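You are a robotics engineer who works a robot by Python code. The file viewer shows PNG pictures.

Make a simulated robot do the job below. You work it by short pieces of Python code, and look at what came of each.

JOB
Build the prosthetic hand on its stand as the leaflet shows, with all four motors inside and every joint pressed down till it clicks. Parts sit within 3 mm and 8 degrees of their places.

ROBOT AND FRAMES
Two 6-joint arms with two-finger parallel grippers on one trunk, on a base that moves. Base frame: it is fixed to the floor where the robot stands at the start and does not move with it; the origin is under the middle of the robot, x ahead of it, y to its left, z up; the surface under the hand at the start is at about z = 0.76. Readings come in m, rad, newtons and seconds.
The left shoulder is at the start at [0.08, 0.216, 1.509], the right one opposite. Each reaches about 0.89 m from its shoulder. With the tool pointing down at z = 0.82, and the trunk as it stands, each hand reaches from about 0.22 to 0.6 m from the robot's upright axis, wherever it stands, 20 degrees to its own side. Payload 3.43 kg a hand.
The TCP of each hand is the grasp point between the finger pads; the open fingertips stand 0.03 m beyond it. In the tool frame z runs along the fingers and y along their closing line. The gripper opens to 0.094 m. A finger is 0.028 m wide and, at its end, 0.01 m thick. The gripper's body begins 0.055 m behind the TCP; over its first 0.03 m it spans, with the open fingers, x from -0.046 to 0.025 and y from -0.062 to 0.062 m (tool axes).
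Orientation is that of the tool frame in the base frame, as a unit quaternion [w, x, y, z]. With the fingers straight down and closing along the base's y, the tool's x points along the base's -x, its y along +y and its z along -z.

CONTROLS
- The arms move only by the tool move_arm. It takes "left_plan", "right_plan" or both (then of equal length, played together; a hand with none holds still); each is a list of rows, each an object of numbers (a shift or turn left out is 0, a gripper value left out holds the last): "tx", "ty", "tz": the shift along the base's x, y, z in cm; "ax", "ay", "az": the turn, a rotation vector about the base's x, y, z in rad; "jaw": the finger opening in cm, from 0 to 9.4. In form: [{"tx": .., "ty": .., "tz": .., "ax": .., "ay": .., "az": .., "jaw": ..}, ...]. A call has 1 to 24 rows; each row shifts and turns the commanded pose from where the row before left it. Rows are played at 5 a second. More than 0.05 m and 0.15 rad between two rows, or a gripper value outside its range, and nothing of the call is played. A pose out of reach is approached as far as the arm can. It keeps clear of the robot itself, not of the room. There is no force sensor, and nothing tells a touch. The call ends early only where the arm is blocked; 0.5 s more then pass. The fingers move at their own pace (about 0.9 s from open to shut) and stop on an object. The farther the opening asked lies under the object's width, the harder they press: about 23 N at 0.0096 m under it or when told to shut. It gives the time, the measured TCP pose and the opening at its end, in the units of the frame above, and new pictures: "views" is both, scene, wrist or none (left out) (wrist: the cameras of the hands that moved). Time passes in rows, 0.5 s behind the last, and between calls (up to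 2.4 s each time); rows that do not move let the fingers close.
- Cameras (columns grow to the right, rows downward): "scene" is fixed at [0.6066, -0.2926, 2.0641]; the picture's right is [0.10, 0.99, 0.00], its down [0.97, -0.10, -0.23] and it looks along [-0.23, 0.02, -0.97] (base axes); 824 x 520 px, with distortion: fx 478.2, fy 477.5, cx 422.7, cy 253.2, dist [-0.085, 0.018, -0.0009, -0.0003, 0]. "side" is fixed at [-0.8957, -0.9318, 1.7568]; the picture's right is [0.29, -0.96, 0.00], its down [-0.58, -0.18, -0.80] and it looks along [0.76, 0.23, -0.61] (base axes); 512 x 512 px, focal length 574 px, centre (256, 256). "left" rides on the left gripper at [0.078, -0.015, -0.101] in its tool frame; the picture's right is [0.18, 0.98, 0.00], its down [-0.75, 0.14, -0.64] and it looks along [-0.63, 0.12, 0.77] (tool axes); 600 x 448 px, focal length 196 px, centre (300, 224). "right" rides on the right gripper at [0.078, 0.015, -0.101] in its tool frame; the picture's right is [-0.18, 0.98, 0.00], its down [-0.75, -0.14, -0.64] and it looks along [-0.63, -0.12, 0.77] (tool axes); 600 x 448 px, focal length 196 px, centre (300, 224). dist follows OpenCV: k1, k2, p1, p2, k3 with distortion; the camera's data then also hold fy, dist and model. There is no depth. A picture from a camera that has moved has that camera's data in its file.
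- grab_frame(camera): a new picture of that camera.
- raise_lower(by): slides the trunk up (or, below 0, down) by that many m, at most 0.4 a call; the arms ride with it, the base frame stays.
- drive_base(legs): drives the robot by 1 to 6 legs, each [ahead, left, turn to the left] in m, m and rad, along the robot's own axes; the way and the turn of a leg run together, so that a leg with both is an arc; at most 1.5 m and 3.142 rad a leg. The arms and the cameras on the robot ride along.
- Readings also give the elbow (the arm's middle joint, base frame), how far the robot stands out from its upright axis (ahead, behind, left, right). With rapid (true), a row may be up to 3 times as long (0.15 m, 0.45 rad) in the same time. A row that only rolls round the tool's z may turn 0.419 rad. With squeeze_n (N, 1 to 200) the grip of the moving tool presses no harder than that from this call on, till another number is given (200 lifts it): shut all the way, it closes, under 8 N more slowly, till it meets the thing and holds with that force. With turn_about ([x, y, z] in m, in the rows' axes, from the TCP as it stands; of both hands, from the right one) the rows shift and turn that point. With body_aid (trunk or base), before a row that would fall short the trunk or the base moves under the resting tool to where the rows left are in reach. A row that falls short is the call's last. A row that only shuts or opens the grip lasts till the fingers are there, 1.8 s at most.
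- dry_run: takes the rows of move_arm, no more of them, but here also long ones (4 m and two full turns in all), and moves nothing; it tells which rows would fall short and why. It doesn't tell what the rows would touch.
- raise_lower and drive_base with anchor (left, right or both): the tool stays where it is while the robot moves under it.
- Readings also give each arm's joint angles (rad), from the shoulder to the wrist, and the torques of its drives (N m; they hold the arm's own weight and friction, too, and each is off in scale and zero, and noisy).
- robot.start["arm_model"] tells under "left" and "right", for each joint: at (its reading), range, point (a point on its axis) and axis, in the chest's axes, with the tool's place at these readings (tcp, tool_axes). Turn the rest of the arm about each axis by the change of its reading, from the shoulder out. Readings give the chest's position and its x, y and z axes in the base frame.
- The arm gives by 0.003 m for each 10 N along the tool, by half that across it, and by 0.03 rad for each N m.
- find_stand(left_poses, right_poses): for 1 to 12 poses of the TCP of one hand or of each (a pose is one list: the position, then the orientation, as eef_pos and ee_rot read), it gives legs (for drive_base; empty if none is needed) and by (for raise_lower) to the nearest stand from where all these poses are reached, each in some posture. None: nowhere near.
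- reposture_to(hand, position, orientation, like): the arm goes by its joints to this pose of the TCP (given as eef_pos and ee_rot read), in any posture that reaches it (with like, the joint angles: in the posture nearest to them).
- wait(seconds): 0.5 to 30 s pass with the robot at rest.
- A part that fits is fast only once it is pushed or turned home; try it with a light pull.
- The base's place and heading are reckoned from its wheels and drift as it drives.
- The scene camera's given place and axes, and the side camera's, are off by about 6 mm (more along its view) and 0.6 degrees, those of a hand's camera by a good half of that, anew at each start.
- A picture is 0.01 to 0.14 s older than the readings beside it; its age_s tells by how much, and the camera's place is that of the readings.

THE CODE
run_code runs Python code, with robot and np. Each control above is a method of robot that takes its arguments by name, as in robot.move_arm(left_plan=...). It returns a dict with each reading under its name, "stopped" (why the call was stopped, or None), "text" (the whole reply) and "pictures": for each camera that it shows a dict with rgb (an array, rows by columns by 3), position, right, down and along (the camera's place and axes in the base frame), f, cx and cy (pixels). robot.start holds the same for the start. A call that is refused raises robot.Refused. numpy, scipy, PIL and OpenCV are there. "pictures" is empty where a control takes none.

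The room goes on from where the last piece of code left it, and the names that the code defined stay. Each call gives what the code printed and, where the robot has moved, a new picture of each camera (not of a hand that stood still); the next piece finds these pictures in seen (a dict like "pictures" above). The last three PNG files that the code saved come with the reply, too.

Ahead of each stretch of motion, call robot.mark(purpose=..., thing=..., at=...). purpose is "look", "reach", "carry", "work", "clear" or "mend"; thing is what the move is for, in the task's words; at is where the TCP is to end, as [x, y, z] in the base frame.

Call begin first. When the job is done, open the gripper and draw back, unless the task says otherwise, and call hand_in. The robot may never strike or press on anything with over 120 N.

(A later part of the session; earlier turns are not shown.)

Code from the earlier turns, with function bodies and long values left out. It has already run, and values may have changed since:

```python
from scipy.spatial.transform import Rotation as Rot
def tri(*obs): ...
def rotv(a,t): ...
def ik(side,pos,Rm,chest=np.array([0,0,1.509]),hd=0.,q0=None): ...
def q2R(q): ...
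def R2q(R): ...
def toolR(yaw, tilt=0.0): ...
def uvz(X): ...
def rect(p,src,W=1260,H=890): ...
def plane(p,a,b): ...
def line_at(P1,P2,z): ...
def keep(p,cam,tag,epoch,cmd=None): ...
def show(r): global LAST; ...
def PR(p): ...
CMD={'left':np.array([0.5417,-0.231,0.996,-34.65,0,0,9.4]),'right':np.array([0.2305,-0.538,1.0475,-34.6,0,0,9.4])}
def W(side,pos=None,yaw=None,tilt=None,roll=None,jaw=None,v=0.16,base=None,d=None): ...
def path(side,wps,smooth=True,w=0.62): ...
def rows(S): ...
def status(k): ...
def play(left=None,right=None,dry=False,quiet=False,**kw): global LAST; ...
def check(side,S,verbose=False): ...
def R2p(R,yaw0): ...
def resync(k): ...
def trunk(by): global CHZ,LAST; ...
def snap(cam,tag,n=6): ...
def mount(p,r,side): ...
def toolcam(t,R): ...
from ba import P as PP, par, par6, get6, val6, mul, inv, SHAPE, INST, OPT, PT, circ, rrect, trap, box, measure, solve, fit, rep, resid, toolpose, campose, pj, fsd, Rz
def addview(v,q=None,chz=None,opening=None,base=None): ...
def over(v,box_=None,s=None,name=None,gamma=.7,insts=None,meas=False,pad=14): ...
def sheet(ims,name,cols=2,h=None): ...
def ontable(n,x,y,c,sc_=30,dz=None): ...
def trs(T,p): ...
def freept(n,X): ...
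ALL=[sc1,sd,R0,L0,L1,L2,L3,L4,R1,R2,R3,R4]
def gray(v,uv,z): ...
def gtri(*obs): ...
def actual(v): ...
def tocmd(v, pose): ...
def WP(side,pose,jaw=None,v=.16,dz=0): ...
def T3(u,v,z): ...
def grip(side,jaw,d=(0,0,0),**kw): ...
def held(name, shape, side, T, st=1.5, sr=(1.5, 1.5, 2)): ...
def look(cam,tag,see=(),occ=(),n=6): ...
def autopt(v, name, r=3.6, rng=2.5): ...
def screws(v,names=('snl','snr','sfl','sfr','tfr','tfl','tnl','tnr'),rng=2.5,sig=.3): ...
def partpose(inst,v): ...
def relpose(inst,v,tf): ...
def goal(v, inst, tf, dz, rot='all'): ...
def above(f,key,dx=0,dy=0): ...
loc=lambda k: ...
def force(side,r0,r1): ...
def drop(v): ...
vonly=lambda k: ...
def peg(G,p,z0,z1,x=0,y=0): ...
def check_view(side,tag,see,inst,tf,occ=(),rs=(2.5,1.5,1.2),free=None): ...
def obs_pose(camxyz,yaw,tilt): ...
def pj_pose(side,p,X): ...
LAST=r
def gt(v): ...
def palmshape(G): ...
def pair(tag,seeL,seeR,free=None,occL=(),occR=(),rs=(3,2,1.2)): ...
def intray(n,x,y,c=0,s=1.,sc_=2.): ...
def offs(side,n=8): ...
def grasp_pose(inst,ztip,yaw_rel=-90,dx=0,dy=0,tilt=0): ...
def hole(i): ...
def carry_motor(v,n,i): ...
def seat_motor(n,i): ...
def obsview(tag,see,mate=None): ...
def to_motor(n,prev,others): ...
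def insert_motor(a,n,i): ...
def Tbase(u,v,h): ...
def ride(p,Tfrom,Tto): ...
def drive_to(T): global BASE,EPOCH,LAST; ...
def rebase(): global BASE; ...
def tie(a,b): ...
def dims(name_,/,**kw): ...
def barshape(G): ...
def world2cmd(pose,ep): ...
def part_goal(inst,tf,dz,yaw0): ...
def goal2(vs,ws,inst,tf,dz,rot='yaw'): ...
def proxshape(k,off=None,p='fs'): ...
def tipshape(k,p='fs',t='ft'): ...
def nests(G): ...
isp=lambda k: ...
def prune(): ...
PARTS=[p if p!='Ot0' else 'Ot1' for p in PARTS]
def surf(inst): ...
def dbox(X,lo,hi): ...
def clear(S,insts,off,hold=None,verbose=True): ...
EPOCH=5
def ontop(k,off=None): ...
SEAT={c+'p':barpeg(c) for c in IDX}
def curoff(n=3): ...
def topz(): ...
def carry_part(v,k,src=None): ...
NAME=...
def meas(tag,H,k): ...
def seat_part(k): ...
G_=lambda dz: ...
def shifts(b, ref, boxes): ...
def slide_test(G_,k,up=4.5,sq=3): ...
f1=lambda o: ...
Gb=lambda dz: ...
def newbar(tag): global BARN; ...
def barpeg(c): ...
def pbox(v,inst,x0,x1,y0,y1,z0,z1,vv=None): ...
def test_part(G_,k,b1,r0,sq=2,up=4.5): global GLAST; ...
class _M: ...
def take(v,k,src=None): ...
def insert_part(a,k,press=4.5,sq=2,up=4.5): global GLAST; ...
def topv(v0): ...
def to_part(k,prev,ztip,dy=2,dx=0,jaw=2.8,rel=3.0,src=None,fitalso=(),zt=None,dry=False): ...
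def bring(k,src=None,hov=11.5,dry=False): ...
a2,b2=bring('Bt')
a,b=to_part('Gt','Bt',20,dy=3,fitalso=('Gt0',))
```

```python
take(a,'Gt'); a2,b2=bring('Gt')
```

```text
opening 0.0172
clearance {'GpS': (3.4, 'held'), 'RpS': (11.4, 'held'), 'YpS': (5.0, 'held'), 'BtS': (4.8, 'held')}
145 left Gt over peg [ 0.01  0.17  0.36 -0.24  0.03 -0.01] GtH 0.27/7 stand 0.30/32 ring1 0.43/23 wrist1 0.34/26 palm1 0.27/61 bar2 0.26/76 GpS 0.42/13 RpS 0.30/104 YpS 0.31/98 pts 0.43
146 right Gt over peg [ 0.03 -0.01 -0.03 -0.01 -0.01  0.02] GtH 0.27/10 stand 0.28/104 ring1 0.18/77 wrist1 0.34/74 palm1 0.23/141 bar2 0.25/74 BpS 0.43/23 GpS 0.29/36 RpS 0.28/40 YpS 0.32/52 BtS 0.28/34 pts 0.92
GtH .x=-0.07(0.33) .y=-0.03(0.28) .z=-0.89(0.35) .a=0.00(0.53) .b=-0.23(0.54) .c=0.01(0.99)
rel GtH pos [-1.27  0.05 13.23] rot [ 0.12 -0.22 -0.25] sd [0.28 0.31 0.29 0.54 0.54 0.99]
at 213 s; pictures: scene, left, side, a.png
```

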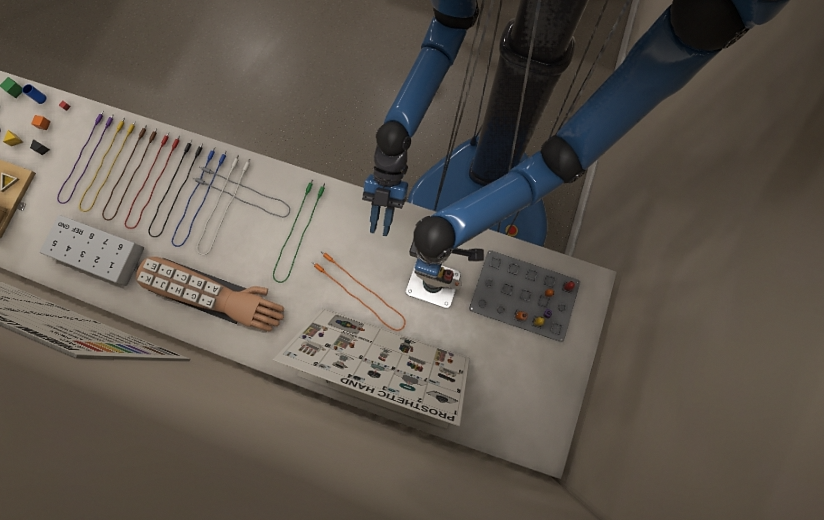

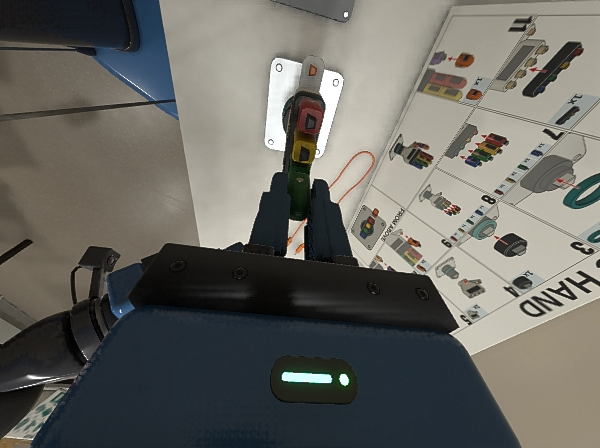

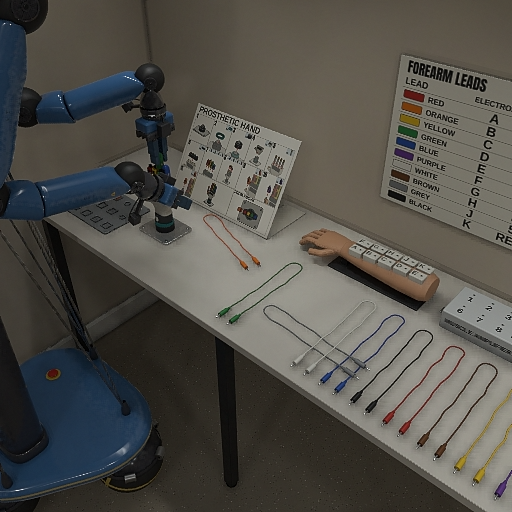

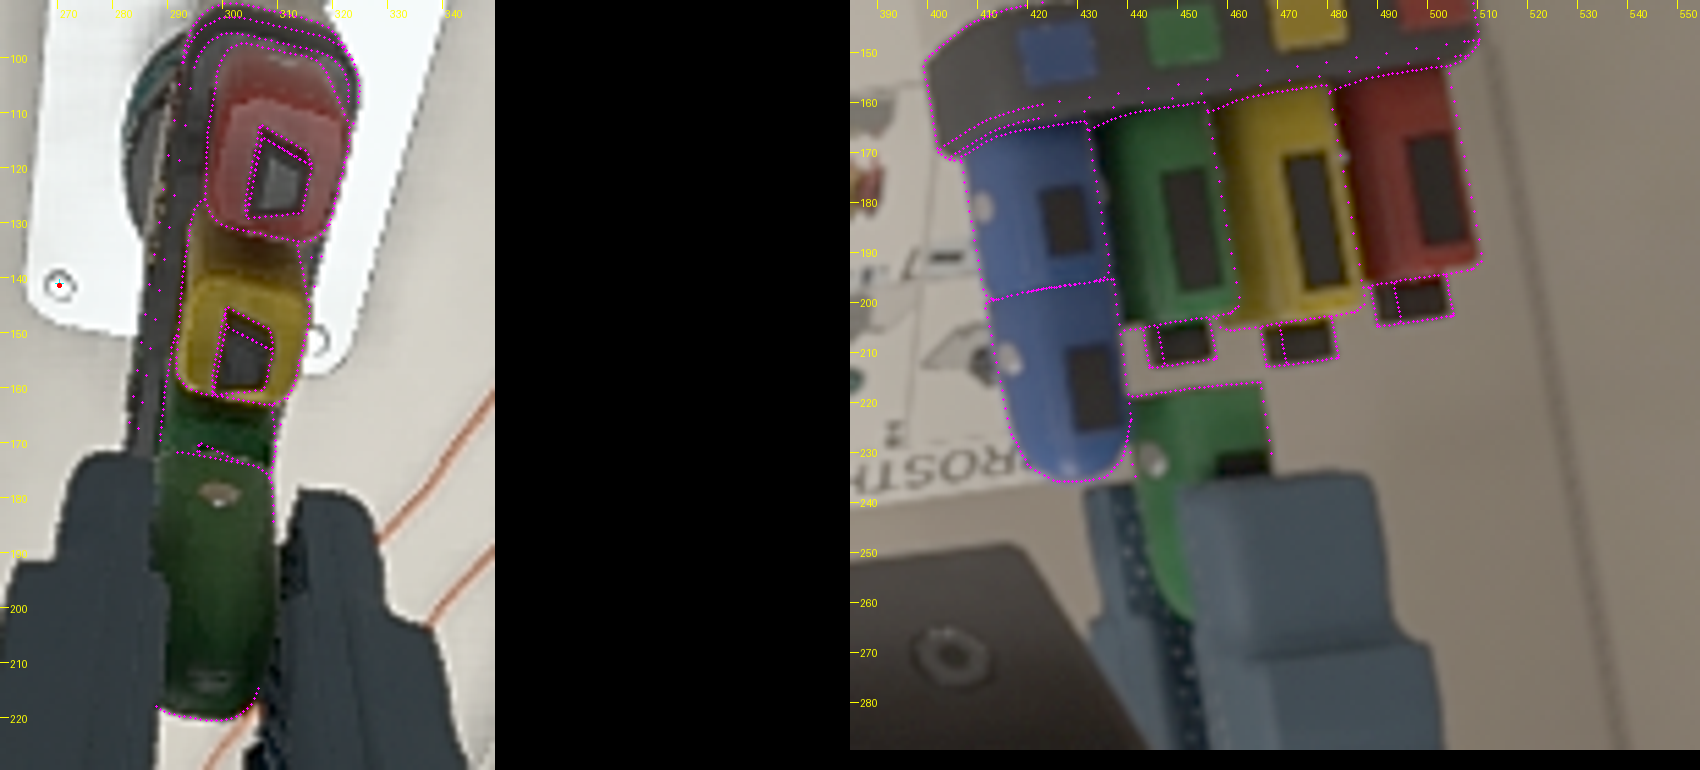

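```python
ok=insert_part(a2,'Gt',press=5.5,sq=2,up=4)
```

```text
rel GtH pos [-1.27  0.05 13.23] rot [ 0.12 -0.22 -0.25] sd [0.28 0.31 0.29 0.54 0.54 0.99]
force by hand N [ 2.5  0.9 -4.3] fk-cmd mm [-0.2 -0.8 -0.4] dtq [ 0.22 -1.31 -1.7  -0.69  0.04  0.06]
force by hand N [  1.9  -0.3 -12.6] fk-cmd mm [-0.7 -1.   2.8] dtq [ 0.21 -4.86 -4.25 -0.37  0.18  0.03]
147 left pressed [-0.95  0.65  0.24 -0.2  -0.02 -0.01] GtH 0.32/8 stand 0.35/32 ring1 0.39/24 wrist1 0.37/22 palm1 0.33/60 bar2 0.28/81 GpS 0.50/5 RpS 0.31/111 YpS 0.33/101 BtS 0.63/10 pts 0.43
148 right pressed [-0.43  0.43  0.35 -0.07 -0.06  0.11] GtH 0.31/4 stand 0.32/104 ring1 0.20/78 wrist1 0.35/69 palm1 0.22/143 bar2 0.22/76 BpS 0.37/22 GpS 0.29/6 RpS 0.28/39 YpS 0.32/48 BtS 0.23/30 pts 0.96
rel GtH pos [ 0.06 -0.77 -1.14] rot [-0.04 -0.44 -0.39] sd [0.07 0.08 0.3  0.05 0.04 0.08]
opening 0.0185
force by hand N [0.3 1.2 4.4] fk-cmd mm [-1.7 -0.  -2.6] dtq [ 0.03  2.05  1.   -0.22 -0.21  0.04]
==> vs pressed {'palm': (0.8, -0.4), 'bar': (1.0, -0.2), 'part': (1.8, 0.2)} vs rest {'palm': (0.2, -0.2), 'bar': (0.4, -0.2), 'ring': (0.2, -0.6)}
FAST
at 217 s; pictures: scene, left, side, a.png
```

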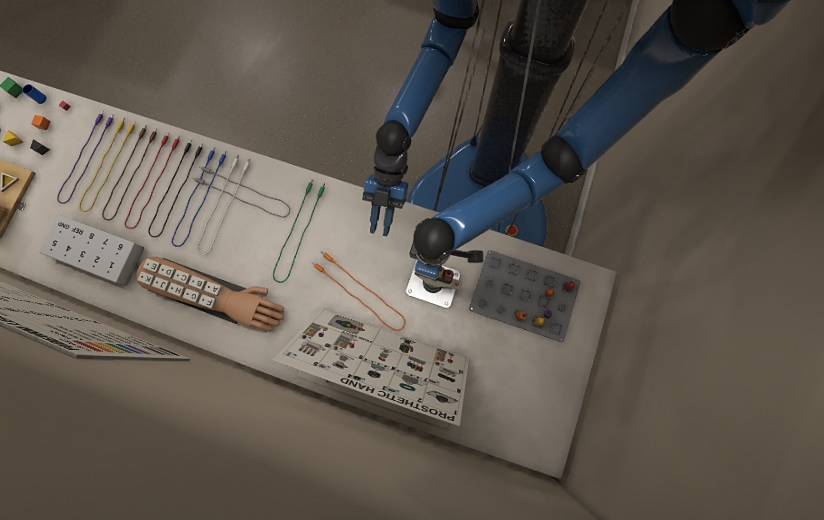

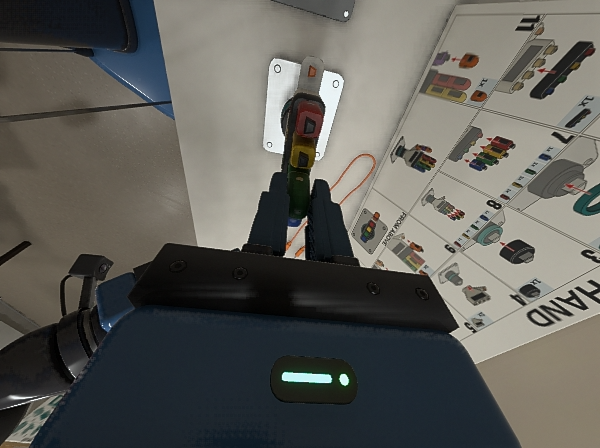

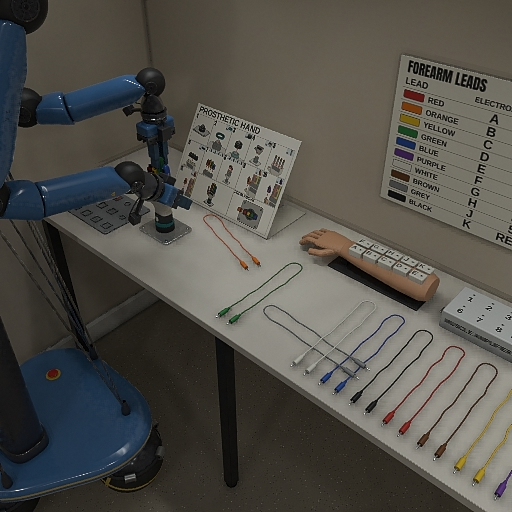

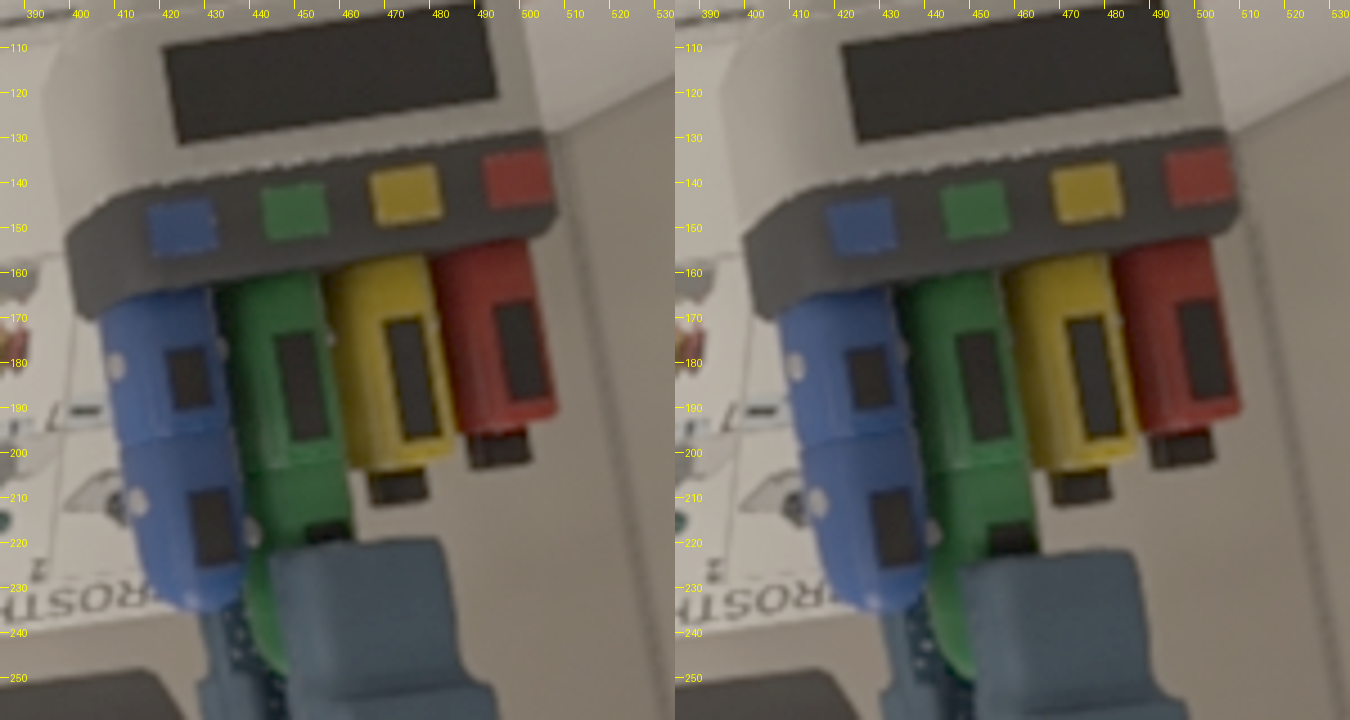

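```python
off=curoff()
for zt_,dy,dx,jaw in ((29,0,0,2.5),(29,2.5,0,2.5),(27,2.5,0,2.5),(29,2.5,0.5,2.5),(29,2.5,0,2.4),(24,2.5,0,2.4)):
    g=grasp_pose('Yt0',zt_,dy=dy,dx=dx)+off
    S=np.array([np.r_[g[:3]+[0,0,.055],g[3:],jaw],np.r_[g,jaw]])
    print(zt_,dy,dx,jaw,end=' '); clear(S,PARTS,off)
S=to_part('Yt','Gt',29,dy=2.5,dx=.4,jaw=2.5,dry=True); print(np.c_[uvz(S[:,:3]),S[:,3:]].round(3))
for v in ALL:
    if v['cam']=='left' and v['epoch']==EPOCH and v['tag'].startswith('at '): print(v['tag'],uvz(v['cmd'][:3]).round(3),(uvz(v['cmd'][:3]-actual(v)[:3])*1000).round(1),(v['cmd'][3:6]-actual(v)[3:]).round(2))
print((uvz(off[:3])*1000).round(1))
```

```text
29 0 0 2.5 clearance {'Yt0': (3.8, 'tip'), 'Pu0': (2.4, 'tip')}
29 2.5 0 2.5 clearance {'Yt0': (3.8, 'tip'), 'Pu0': (1.8, 'tip')}
27 2.5 0 2.5 clearance {'Yt0': (3.8, 'tip'), 'Pu0': (0.8, 'tip')}
29 2.5 0.5 2.5 clearance {'Yt0': (3.3, 'tip'), 'Pu0': (2.3, 'tip')}
29 2.5 0 2.4 clearance {'Yt0': (3.3, 'tip'), 'Pu0': (2.3, 'tip')}
24 2.5 0 2.4 clearance {'Yt0': (3.2, 'tip'), 'Pu0': (-1.7, 'tip')}
clearance {'Yt0': (3.4, 'tip'), 'Pu0': (2.2, 'tip'), 'BtS': (9.4, 'tip'), 'GtS': (5.6, 'tip')}
left ok True margin 0.051 min elbow 1.1 q end [ 0.0681  0.18    0.      1.0968  0.     -1.2718 -1.6462]
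17 rows
[[   0.462   -0.063    1.018 -113.099    0.068   -0.406    3.   ]
 [   0.462   -0.063    1.028 -113.099    0.068   -0.406    3.   ]
 [   0.462   -0.059    1.045 -113.147    0.065   -0.403    3.   ]
 [   0.462   -0.036    1.051 -113.425    0.048   -0.381    3.   ]
 [   0.462    0.002    1.048 -113.885    0.019   -0.345    3.   ]
 [   0.462    0.04     1.044 -114.319   -0.008   -0.31     2.996]
 [   0.463    0.073    1.03  -114.523   -0.02    -0.294    2.954]
 [   0.464    0.103    1.006 -114.523   -0.02    -0.294    2.878]
 [   0.465    0.132    0.982 -114.523   -0.02    -0.294    2.803]
 [   0.466    0.162    0.958 -114.523   -0.02    -0.294    2.727]
 [   0.467    0.191    0.934 -114.523   -0.02    -0.294    2.652]
 [   0.469    0.221    0.91  -114.523   -0.02    -0.294    2.576]
 [   0.469    0.243    0.888 -114.523   -0.02    -0.294    2.519]
 [   0.47     0.251    0.872 -114.523   -0.02    -0.294    2.5  ]
 [   0.47     0.251    0.859 -114.523   -0.02    -0.294    2.5  ]
 [   0.47     0.251    0.845 -114.523   -0.02    -0.294    2.5  ]
 [   0.47     0.251    0.832 -114.523   -0.02    -0.294    2.5  ]
 [   0.47     0.251    0.825 -114.523   -0.02    -0.294    2.5  ]]
at Bp [0.348 0.249 0.812] [2.  0.5 0.3] [ 0.29  0.19 -0.11]
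at Gp [0.468 0.302 0.817] [ 1.9 -0.4  1. ] [ 0.13  0.02 -0.29]
at Rp [0.409 0.197 0.816] [2.3 1.3 2.6] [ 0.33  0.1  -0.33]
at Yp [0.35  0.142 0.82 ] [2.7 0.8 3.2] [ 0.39  0.03 -0.17]
at Bt [0.409 0.143 0.814] [ 2.  -0.1  2.5] [ 0.09 -0.13 -0.4 ]
at Gt [0.35  0.092 0.817] [3.  1.6 3.1] [-0.11 -0.11 -0.27]
[3.3 1.3 2.5]
at 217 s; pictures: none, as the robot has not moved
```

```python
_curoff=curoff
curoff=lambda n=3: np.r_[T3(.0021,0,.0016),0.2,0.02,-0.3]
try: a,b=to_part('Yt','Gt',29.5,dy=1.5,dx=.5,jaw=2.5,fitalso=('Yt0',))
finally: curoff=_curoff
```

```text
clearance {'Yt0': (3.3, 'tip'), 'Pu0': (2.7, 'tip'), 'BtS': (9.4, 'tip'), 'GtS': (4.4, 'tip')}
151 left at Yt [ 0.08  0.42 -0.17  0.1   0.05 -0.04] Yt0 0.28/38 Rt0 0.37/67 Ob0 0.32/75 Pu0 0.26/35 Ot1 0.56/32 pts 0.61
152 right after Gt [ 0.1   0.03 -0.06  0.   -0.02  0.02] stand 0.30/106 ring1 0.21/75 wrist1 0.36/80 palm1 0.23/141 bar2 0.26/75 BpS 0.42/25 GpS 0.28/11 RpS 0.26/44 YpS 0.31/52 BtS 0.32/37 GtS 0.31/6
GtS .x=0.07(0.34) .y=-0.09(0.30) .z=-0.01(0.80) .a=-0.02(0.39) .b=-0.02(0.39) .c=0.03(1.49)
Yt0 .x=59.97(0.15) .y=52.76(0.20) .c=0.22(0.92)
in tool [-1.3004  0.8595 58.7268] err [ 1.7  3.2 -2.1]
{'palm': (0.2, 0.0), 'bar': (0.2, 0.2), 'barR': (0.2, 0.0), 'ring': (0.2, -0.2)}
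at 222 s; pictures: scene, left, side, a.png
```

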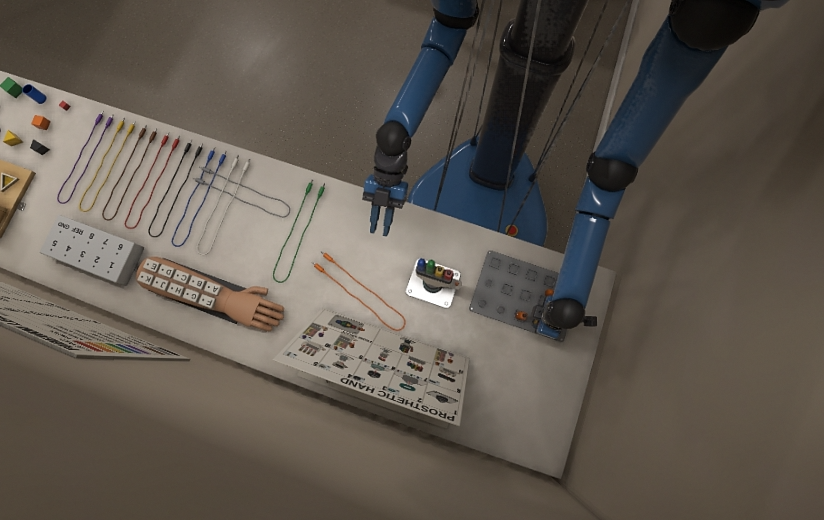

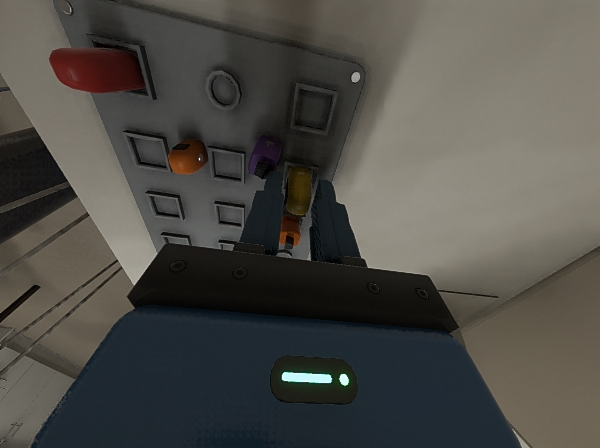

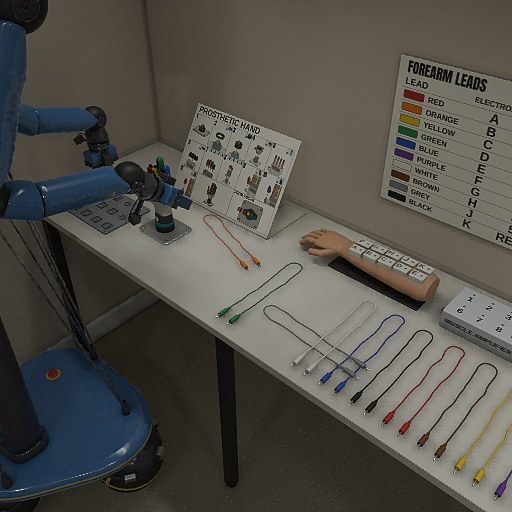

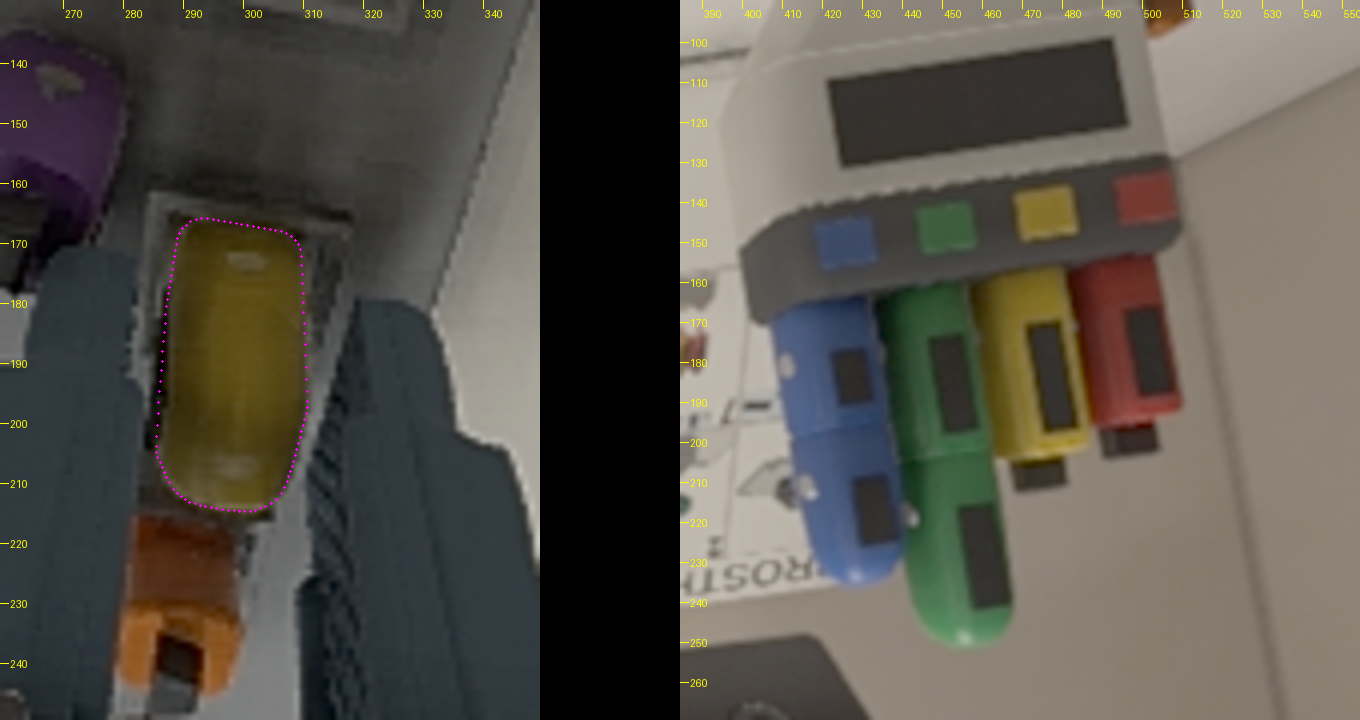

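```python
take(a,'Yt'); S=bring('Yt',dry=True); print(np.c_[uvz(S[:,:3]),S[:,3:]].round(3)[-9:]); a2,b2=bring('Yt')
```

```text
opening 0.0168
clearance {'Pu0': (5.0, 'tip'), 'GpS': (10.7, 'held'), 'RpS': (11.5, 'held'), 'YpS': (3.4, 'held'), 'GtS': (4.7, 'held')}
left ok True margin 0.063 min elbow 1.17 q end [-0.6095  0.3291  0.      1.5719 -0.0058 -1.8966 -0.9476]
14 rows
[[   0.466    0.157    0.96  -114.466    0.02    -0.3      0.   ]
 [   0.465    0.125    0.983 -114.466    0.02    -0.3      0.   ]
 [   0.464    0.092    1.006 -114.466    0.02    -0.3      0.   ]
 [   0.462    0.06     1.029 -114.447    0.018   -0.301    0.   ]
 [   0.462    0.027    1.042 -114.043   -0.024   -0.334    0.   ]
 [   0.461   -0.002    1.045 -113.436   -0.088   -0.382    0.   ]
 [   0.461   -0.025    1.045 -113.215   -0.111   -0.399    0.   ]
 [   0.461   -0.038    1.042 -113.215   -0.111   -0.399    0.   ]
 [   0.461   -0.042    1.04  -113.215   -0.111   -0.399    0.   ]]
clearance {'Pu0': (5.0, 'tip'), 'GpS': (10.7, 'held'), 'RpS': (11.5, 'held'), 'YpS': (3.4, 'held'), 'GtS': (4.7, 'held')}
153 left Yt over peg [-0.42  0.71 -0.7  -0.04  0.15  0.05] YtH 0.32/19 stand 0.32/30 ring1 0.31/19 wrist1 0.39/22 palm1 0.28/63 bar2 0.39/63 GpS 0.14/1 RpS 0.28/79 YpS 0.24/20 BtS 0.38/8 GtS 0.44/8 pts 0.71
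154 right Yt over peg [ 0.03 -0.02 -0.03 -0.01 -0.02  0.02] YtH 0.42/12 stand 0.30/104 ring1 0.18/76 wrist1 0.34/70 palm1 0.24/141 bar2 0.26/75 BpS 0.42/24 GpS 0.32/10 RpS 0.27/40 YpS 0.46/47 BtS 0.28/35 GtS 0.41/5 pts 0.86
YtH .x=0.33(0.30) .y=-0.14(0.22) .z=1.32(0.35) .a=-0.66(0.47) .b=-0.21(0.54) .c=0.01(0.97)
rel YtH pos [0.04 0.71 9.66] rot [-0.52 -0.25 -0.33] sd [0.23 0.3  0.28 0.48 0.55 0.98]
at 226 s; pictures: scene, left, side, a.png
```

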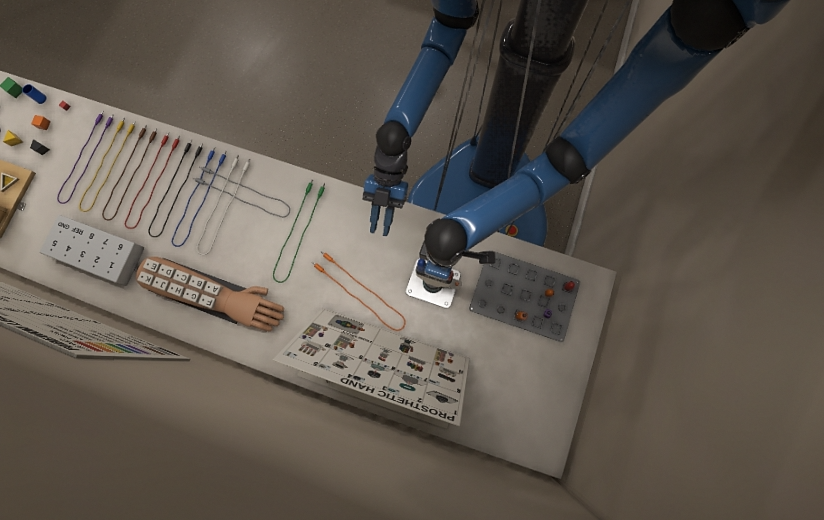

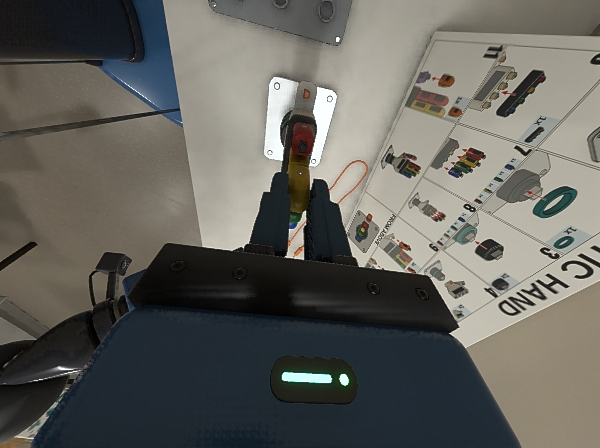

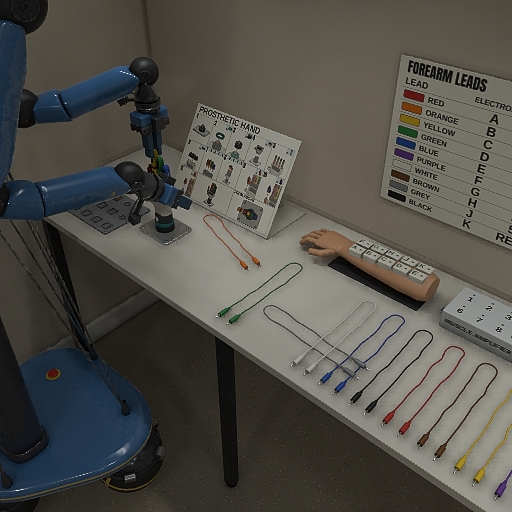

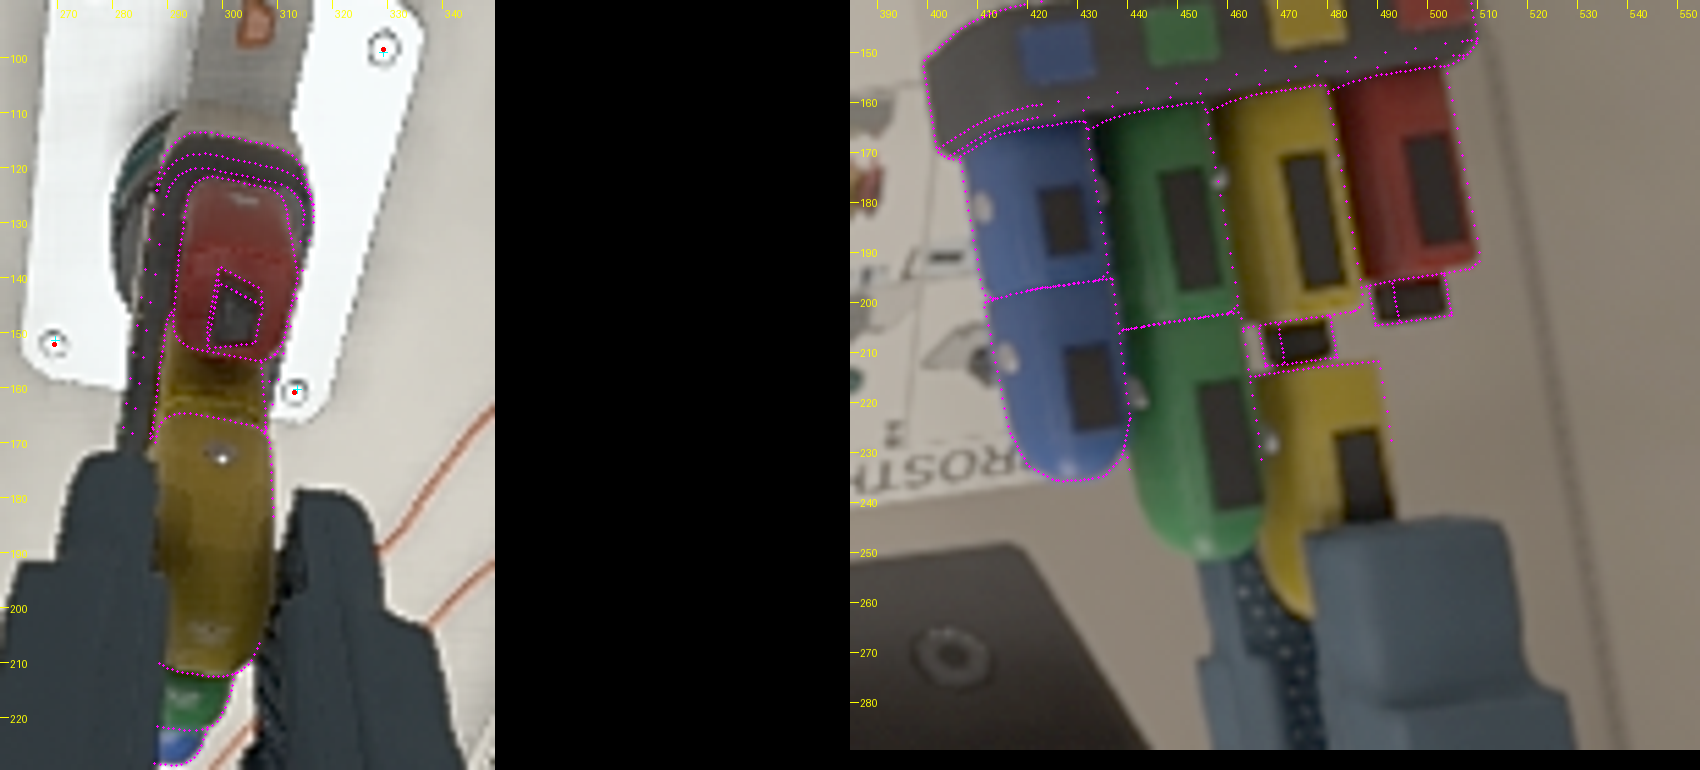

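```python
def insert_part(a,k,press=4.5,sq=2,up=4.5):
    H=k+'H'; y=relpose(H,a,SEAT[k]); assert np.hypot(*y[:2])<2.6 and abs(y[3:]).max()<4 and 8.5<y[2]<25
    G_=lambda dz:goal(a,H,SEAT[k],dz,None); r0=LAST; gs={z:G_(z) for z in (0,1)}; G_=lambda dz:gs[0]+(gs[1]-gs[0])*dz
    robot.mark(purpose='work',thing=NAME[k]+': press onto its peg',at=list(G_(0)[:3]))
    z1=max(y[2]-2,8.5)
    play(left=path('left',[WP('left',G_(z1),v=.008)]+([WP('left',G_(9),v=.022)] if z1>10 else [])+[WP('left',G_(4.5),v=.014)]),quiet=True); F=force('left',r0,LAST); assert F[2]>-6.5
    play(left=path('left',[WP('left',G_(-press),v=.016)]),quiet=True); F=force('left',r0,LAST)
    global GLAST; GLAST=(G_,r0)
    y,a1,b1=meas('pressed',H,k); assert y[2]<1.8
    return test_part(G_,k,b1,r0,sq,up)
ok=insert_part(a2,'Yt',press=5.5,sq=2,up=4)
```

```text
rel YtH pos [0.04 0.71 9.66] rot [-0.52 -0.25 -0.33] sd [0.23 0.3  0.28 0.48 0.55 0.98]
force by hand N [ 0.  -0.6 -4.1] fk-cmd mm [-0.6 -0.5  0.3] dtq [-0.16 -1.61 -1.23  0.05  0.1  -0.02]
force by hand N [  0.5  -1.9 -11.8] fk-cmd mm [ 0.8 -1.   2.8] dtq [-0.52 -4.77 -3.35  0.09  0.39  0.02]
155 left pressed [-1.48  1.04 -0.16 -0.14  0.03 -0.03] YtH 0.28/20 stand 0.33/33 ring1 0.36/20 wrist1 0.38/21 palm1 0.29/65 bar2 0.38/68 RpS 0.30/81 YpS 0.31/16 BtS 0.49/7 GtS 0.36/9 pts 0.93
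156 right pressed [-0.32  0.57  0.91 -0.1  -0.11  0.1 ] YtH 0.51/3 stand 0.31/105 ring1 0.23/74 wrist1 0.32/75 palm1 0.24/143 bar2 0.22/77 BpS 0.42/24 GpS 0.30/9 RpS 0.27/40 YpS 0.38/16 BtS 0.30/36 GtS 0.30/4 pts 1.07
rel YtH pos [ 0.19 -0.24 -0.47] rot [-0.57 -0.4  -0.31] sd [0.08 0.13 0.3  0.05 0.05 0.08]
opening 0.0177
force by hand N [0.1 0.7 5.3] fk-cmd mm [-0.3 -0.3 -3. ] dtq [ 0.05  2.21  1.58 -0.12 -0.11 -0.01]
==> vs pressed {'palm': (1.6, -0.2), 'bar': (1.6, 0.0), 'part': (2.0, 0.4)} vs rest {'palm': (0.4, -0.2), 'bar': (0.4, -0.2), 'ring': (0.4, -0.6)}
FAST
at 229 s; pictures: scene, left, side, a.png
```

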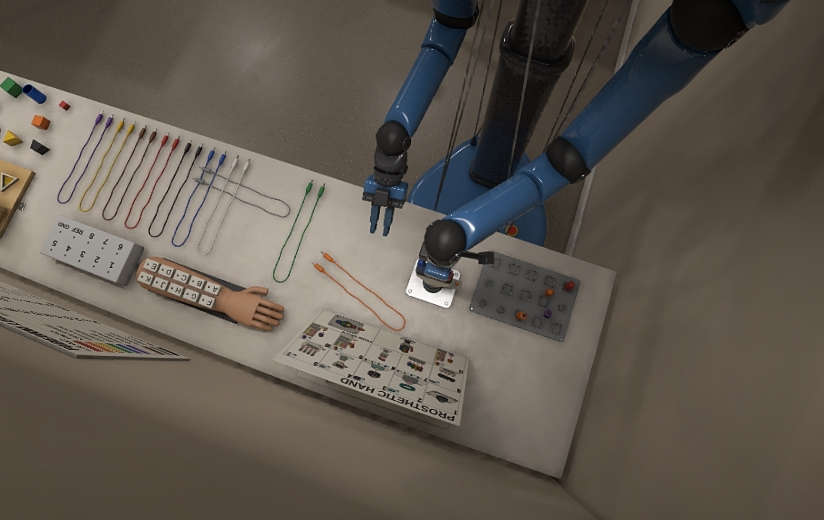

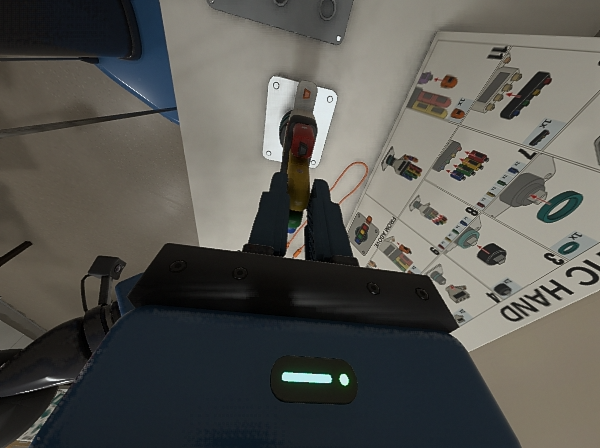

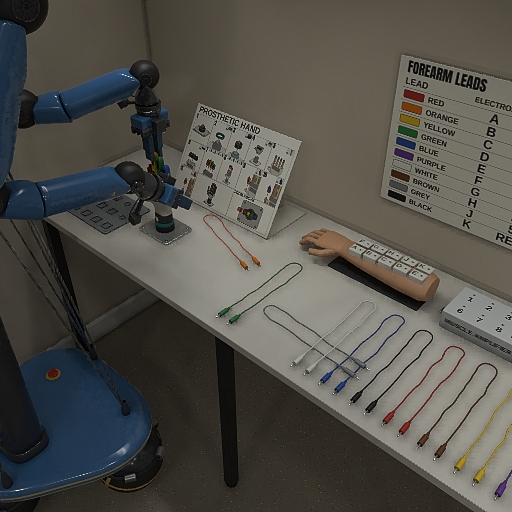

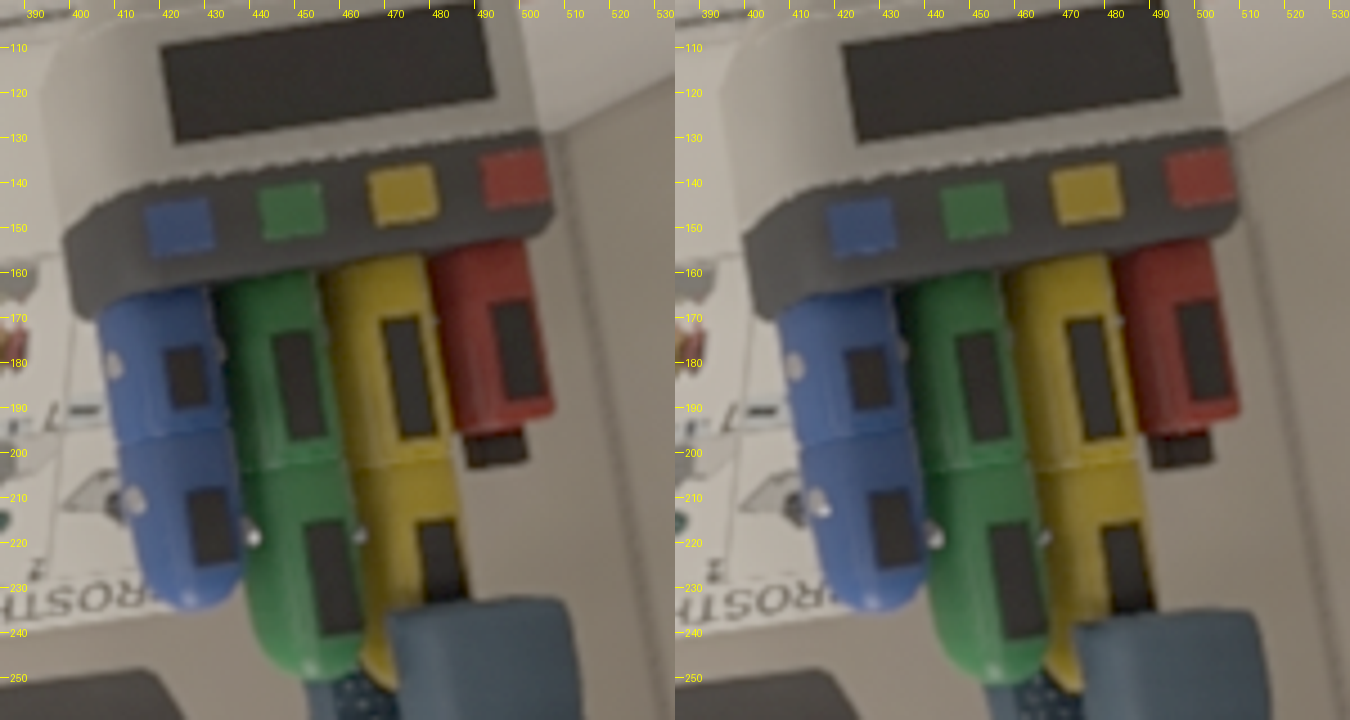

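```python
S=to_part('Rt','Yt',21,dy=3.5,zt=1.047,dry=True)
curoff=lambda n=3: np.r_[T3(.0022,0.0004,.0016),0.2,0.05,-0.2]
try: a,b=to_part('Rt','Yt',21,dy=3.5,zt=1.047,fitalso=('Rt0',))
finally: curoff=_curoff
```

```text
clearance {'Rt0': (5.2, 'tip'), 'GtS': (8.9, 'tip'), 'YtS': (5.1, 'tip')}
left ok True margin 0.029 min elbow 1.43 q end [ 0.2875 -0.132   0.      1.4297  0.0036 -1.2913 -1.8455]
17 rows
clearance {'Rt0': (5.2, 'tip'), 'GtS': (8.6, 'tip'), 'YtS': (5.1, 'tip')}
159 left at Rt [ 1.08  0.18  0.29  0.01 -0.04 -0.03] Rt0 0.34/30 Pu0 0.22/27 pts 0.34
160 right after Yt [ 0.03 -0.   -0.04  0.   -0.01  0.02] stand 0.31/104 ring1 0.19/73 wrist1 0.34/75 palm1 0.24/140 bar2 0.26/76 BpS 0.38/24 GpS 0.27/11 RpS 0.27/42 YpS 0.36/24 BtS 0.28/36 GtS 0.40/5 YtS 0.40/3
YtS .x=0.13(0.34) .y=-0.14(0.33) .z=-0.09(0.64) .a=0.01(0.40) .b=0.00(0.40) .c=0.02(1.50)
Rt0 .x=-60.07(0.24) .y=105.37(0.27) .c=0.25(0.94)
in tool [-2.5721  1.7982 49.7471] err [ 0.2  2.5 -2.2]
{'palm': (0.0, 0.0), 'bar': (0.0, 0.0), 'barR': (0.0, 0.0), 'ring': (0.0, 0.0)}
at 234 s; pictures: scene, left, side, a.png
```

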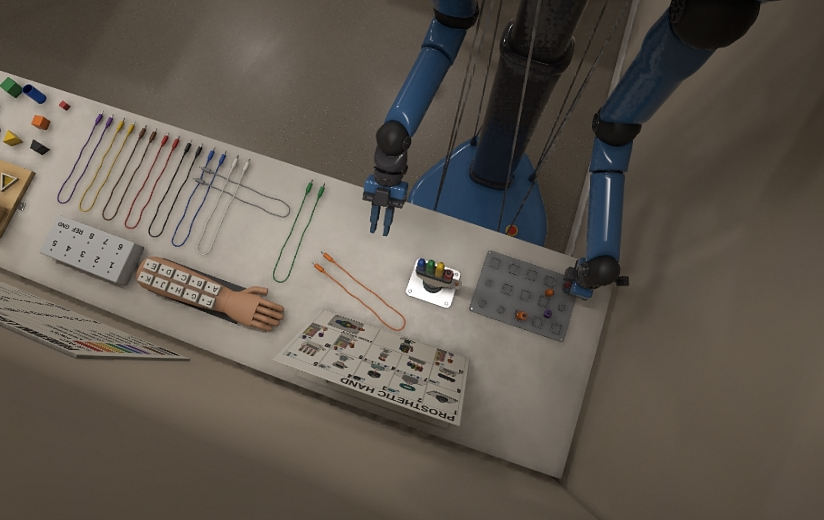

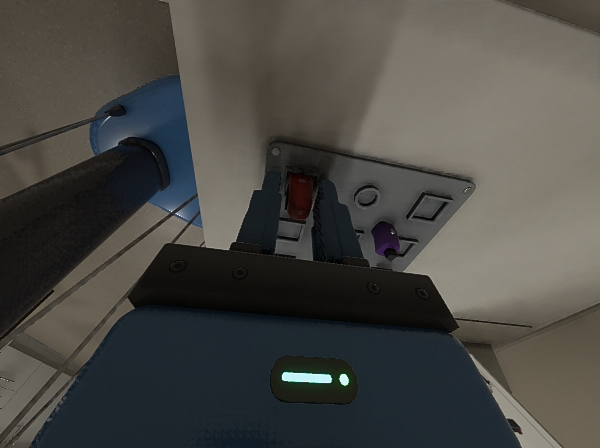

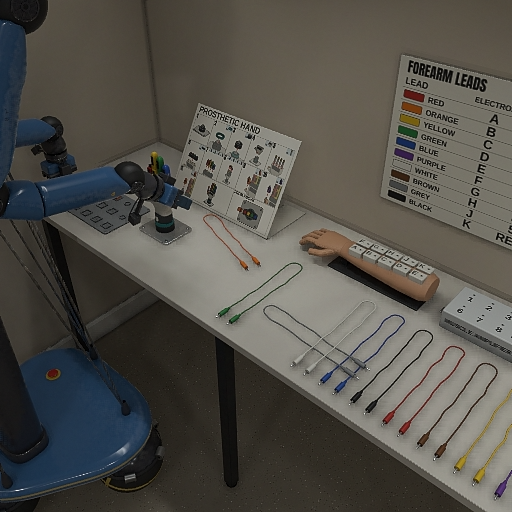

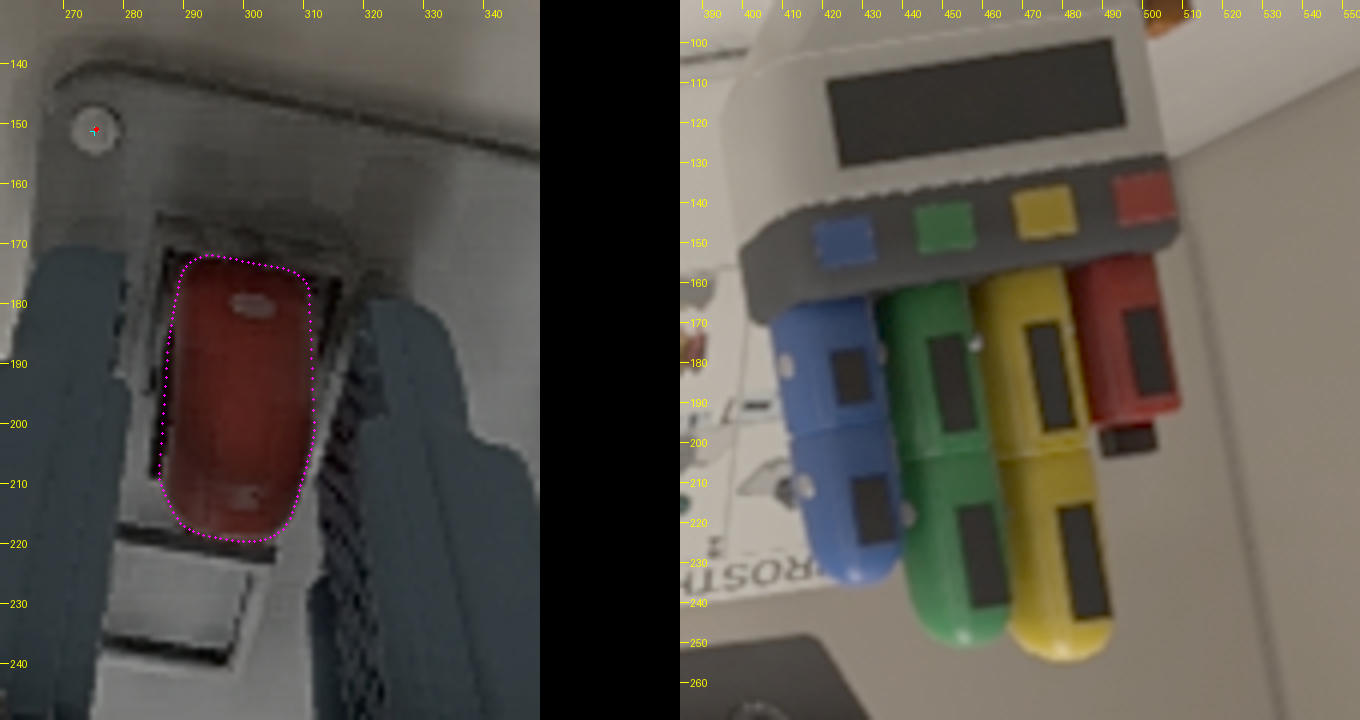

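```python
def take(v,k,src=None,cen=False):
    src=src or k+'0'; T=mul(inv(toolpose(PP,v)),INST[src][1](PP)); H=k+'H'
    if cen:
        p=CMD['left'].copy(); p[:3]+=PR(p)[:,1]*T[1][1]/1000; p[6]=0; q=p.copy(); q[6]=2.2
        play(left=np.array([CMD['left'],q,p]),quiet=True)
    else: grip('left',0,quiet=True)
    print('opening',LAST['left_opening']); assert .014<LAST['left_opening']<.021
    a=Rot.from_matrix(T[0]@np.array([[0,1,0],[1,0,0],[0,0,-1.]]).T).as_rotvec()   # the pads square the part up
    T=(rotv([0,1,0],a[1])@np.array([[0,1,0],[1,0,0],[0,0,-1.]]),T[1]*[1,0,1])
    held(H,k,'left',T,st=(.6,.4,.6),sr=(.6,.8,1.)); PARTS.remove(src)
take(a,'Rt',cen=True)
curoff=lambda n=3: np.mean([v['cmd'][:6]-actual(v) for v in ALL if v['cam']=='left' and v['tag'] in('Rp over peg','Yt over peg','Gt over peg')],0)
try: print((uvz(curoff()[:3])*1000).round(1)); a2,b2=bring('Rt',hov=12)
finally: curoff=_curoff
```

```text
opening 0.017
[3.4 1.1 2.2]
clearance {'RpS': (3.9, 'held'), 'YpS': (8.7, 'held'), 'YtS': (4.2, 'tip')}
161 left Rt over peg [-0.27 -0.01 -0.21 -0.03 -0.06  0.01] RtH 0.26/13 stand 0.26/35 ring1 0.26/25 wrist1 0.32/29 palm1 0.32/72 bar2 0.37/53 RpS 0.27/31 GtS 0.54/2 YtS 0.38/14 pts 0.74
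162 right Rt over peg [ 0.03 -0.01 -0.03 -0.01 -0.01  0.03] RtH 0.26/6 stand 0.30/107 ring1 0.20/79 wrist1 0.31/75 palm1 0.25/138 bar2 0.26/74 BpS 0.37/25 GpS 0.27/11 RpS 0.31/38 YpS 0.40/24 BtS 0.28/36 GtS 0.39/5 YtS 0.54/2 pts 0.82
RtH .x=-0.29(0.28) .y=-0.06(0.24) .z=-0.02(0.35) .a=-0.28(0.50) .b=-0.33(0.62) .c=0.02(0.98)
rel RtH pos [-0.91 -0.59 10.75] rot [-0.33 -0.42  0.1 ] sd [0.26 0.29 0.31 0.5  0.62 0.98]
at 238 s; pictures: scene, left, side, a.png
```

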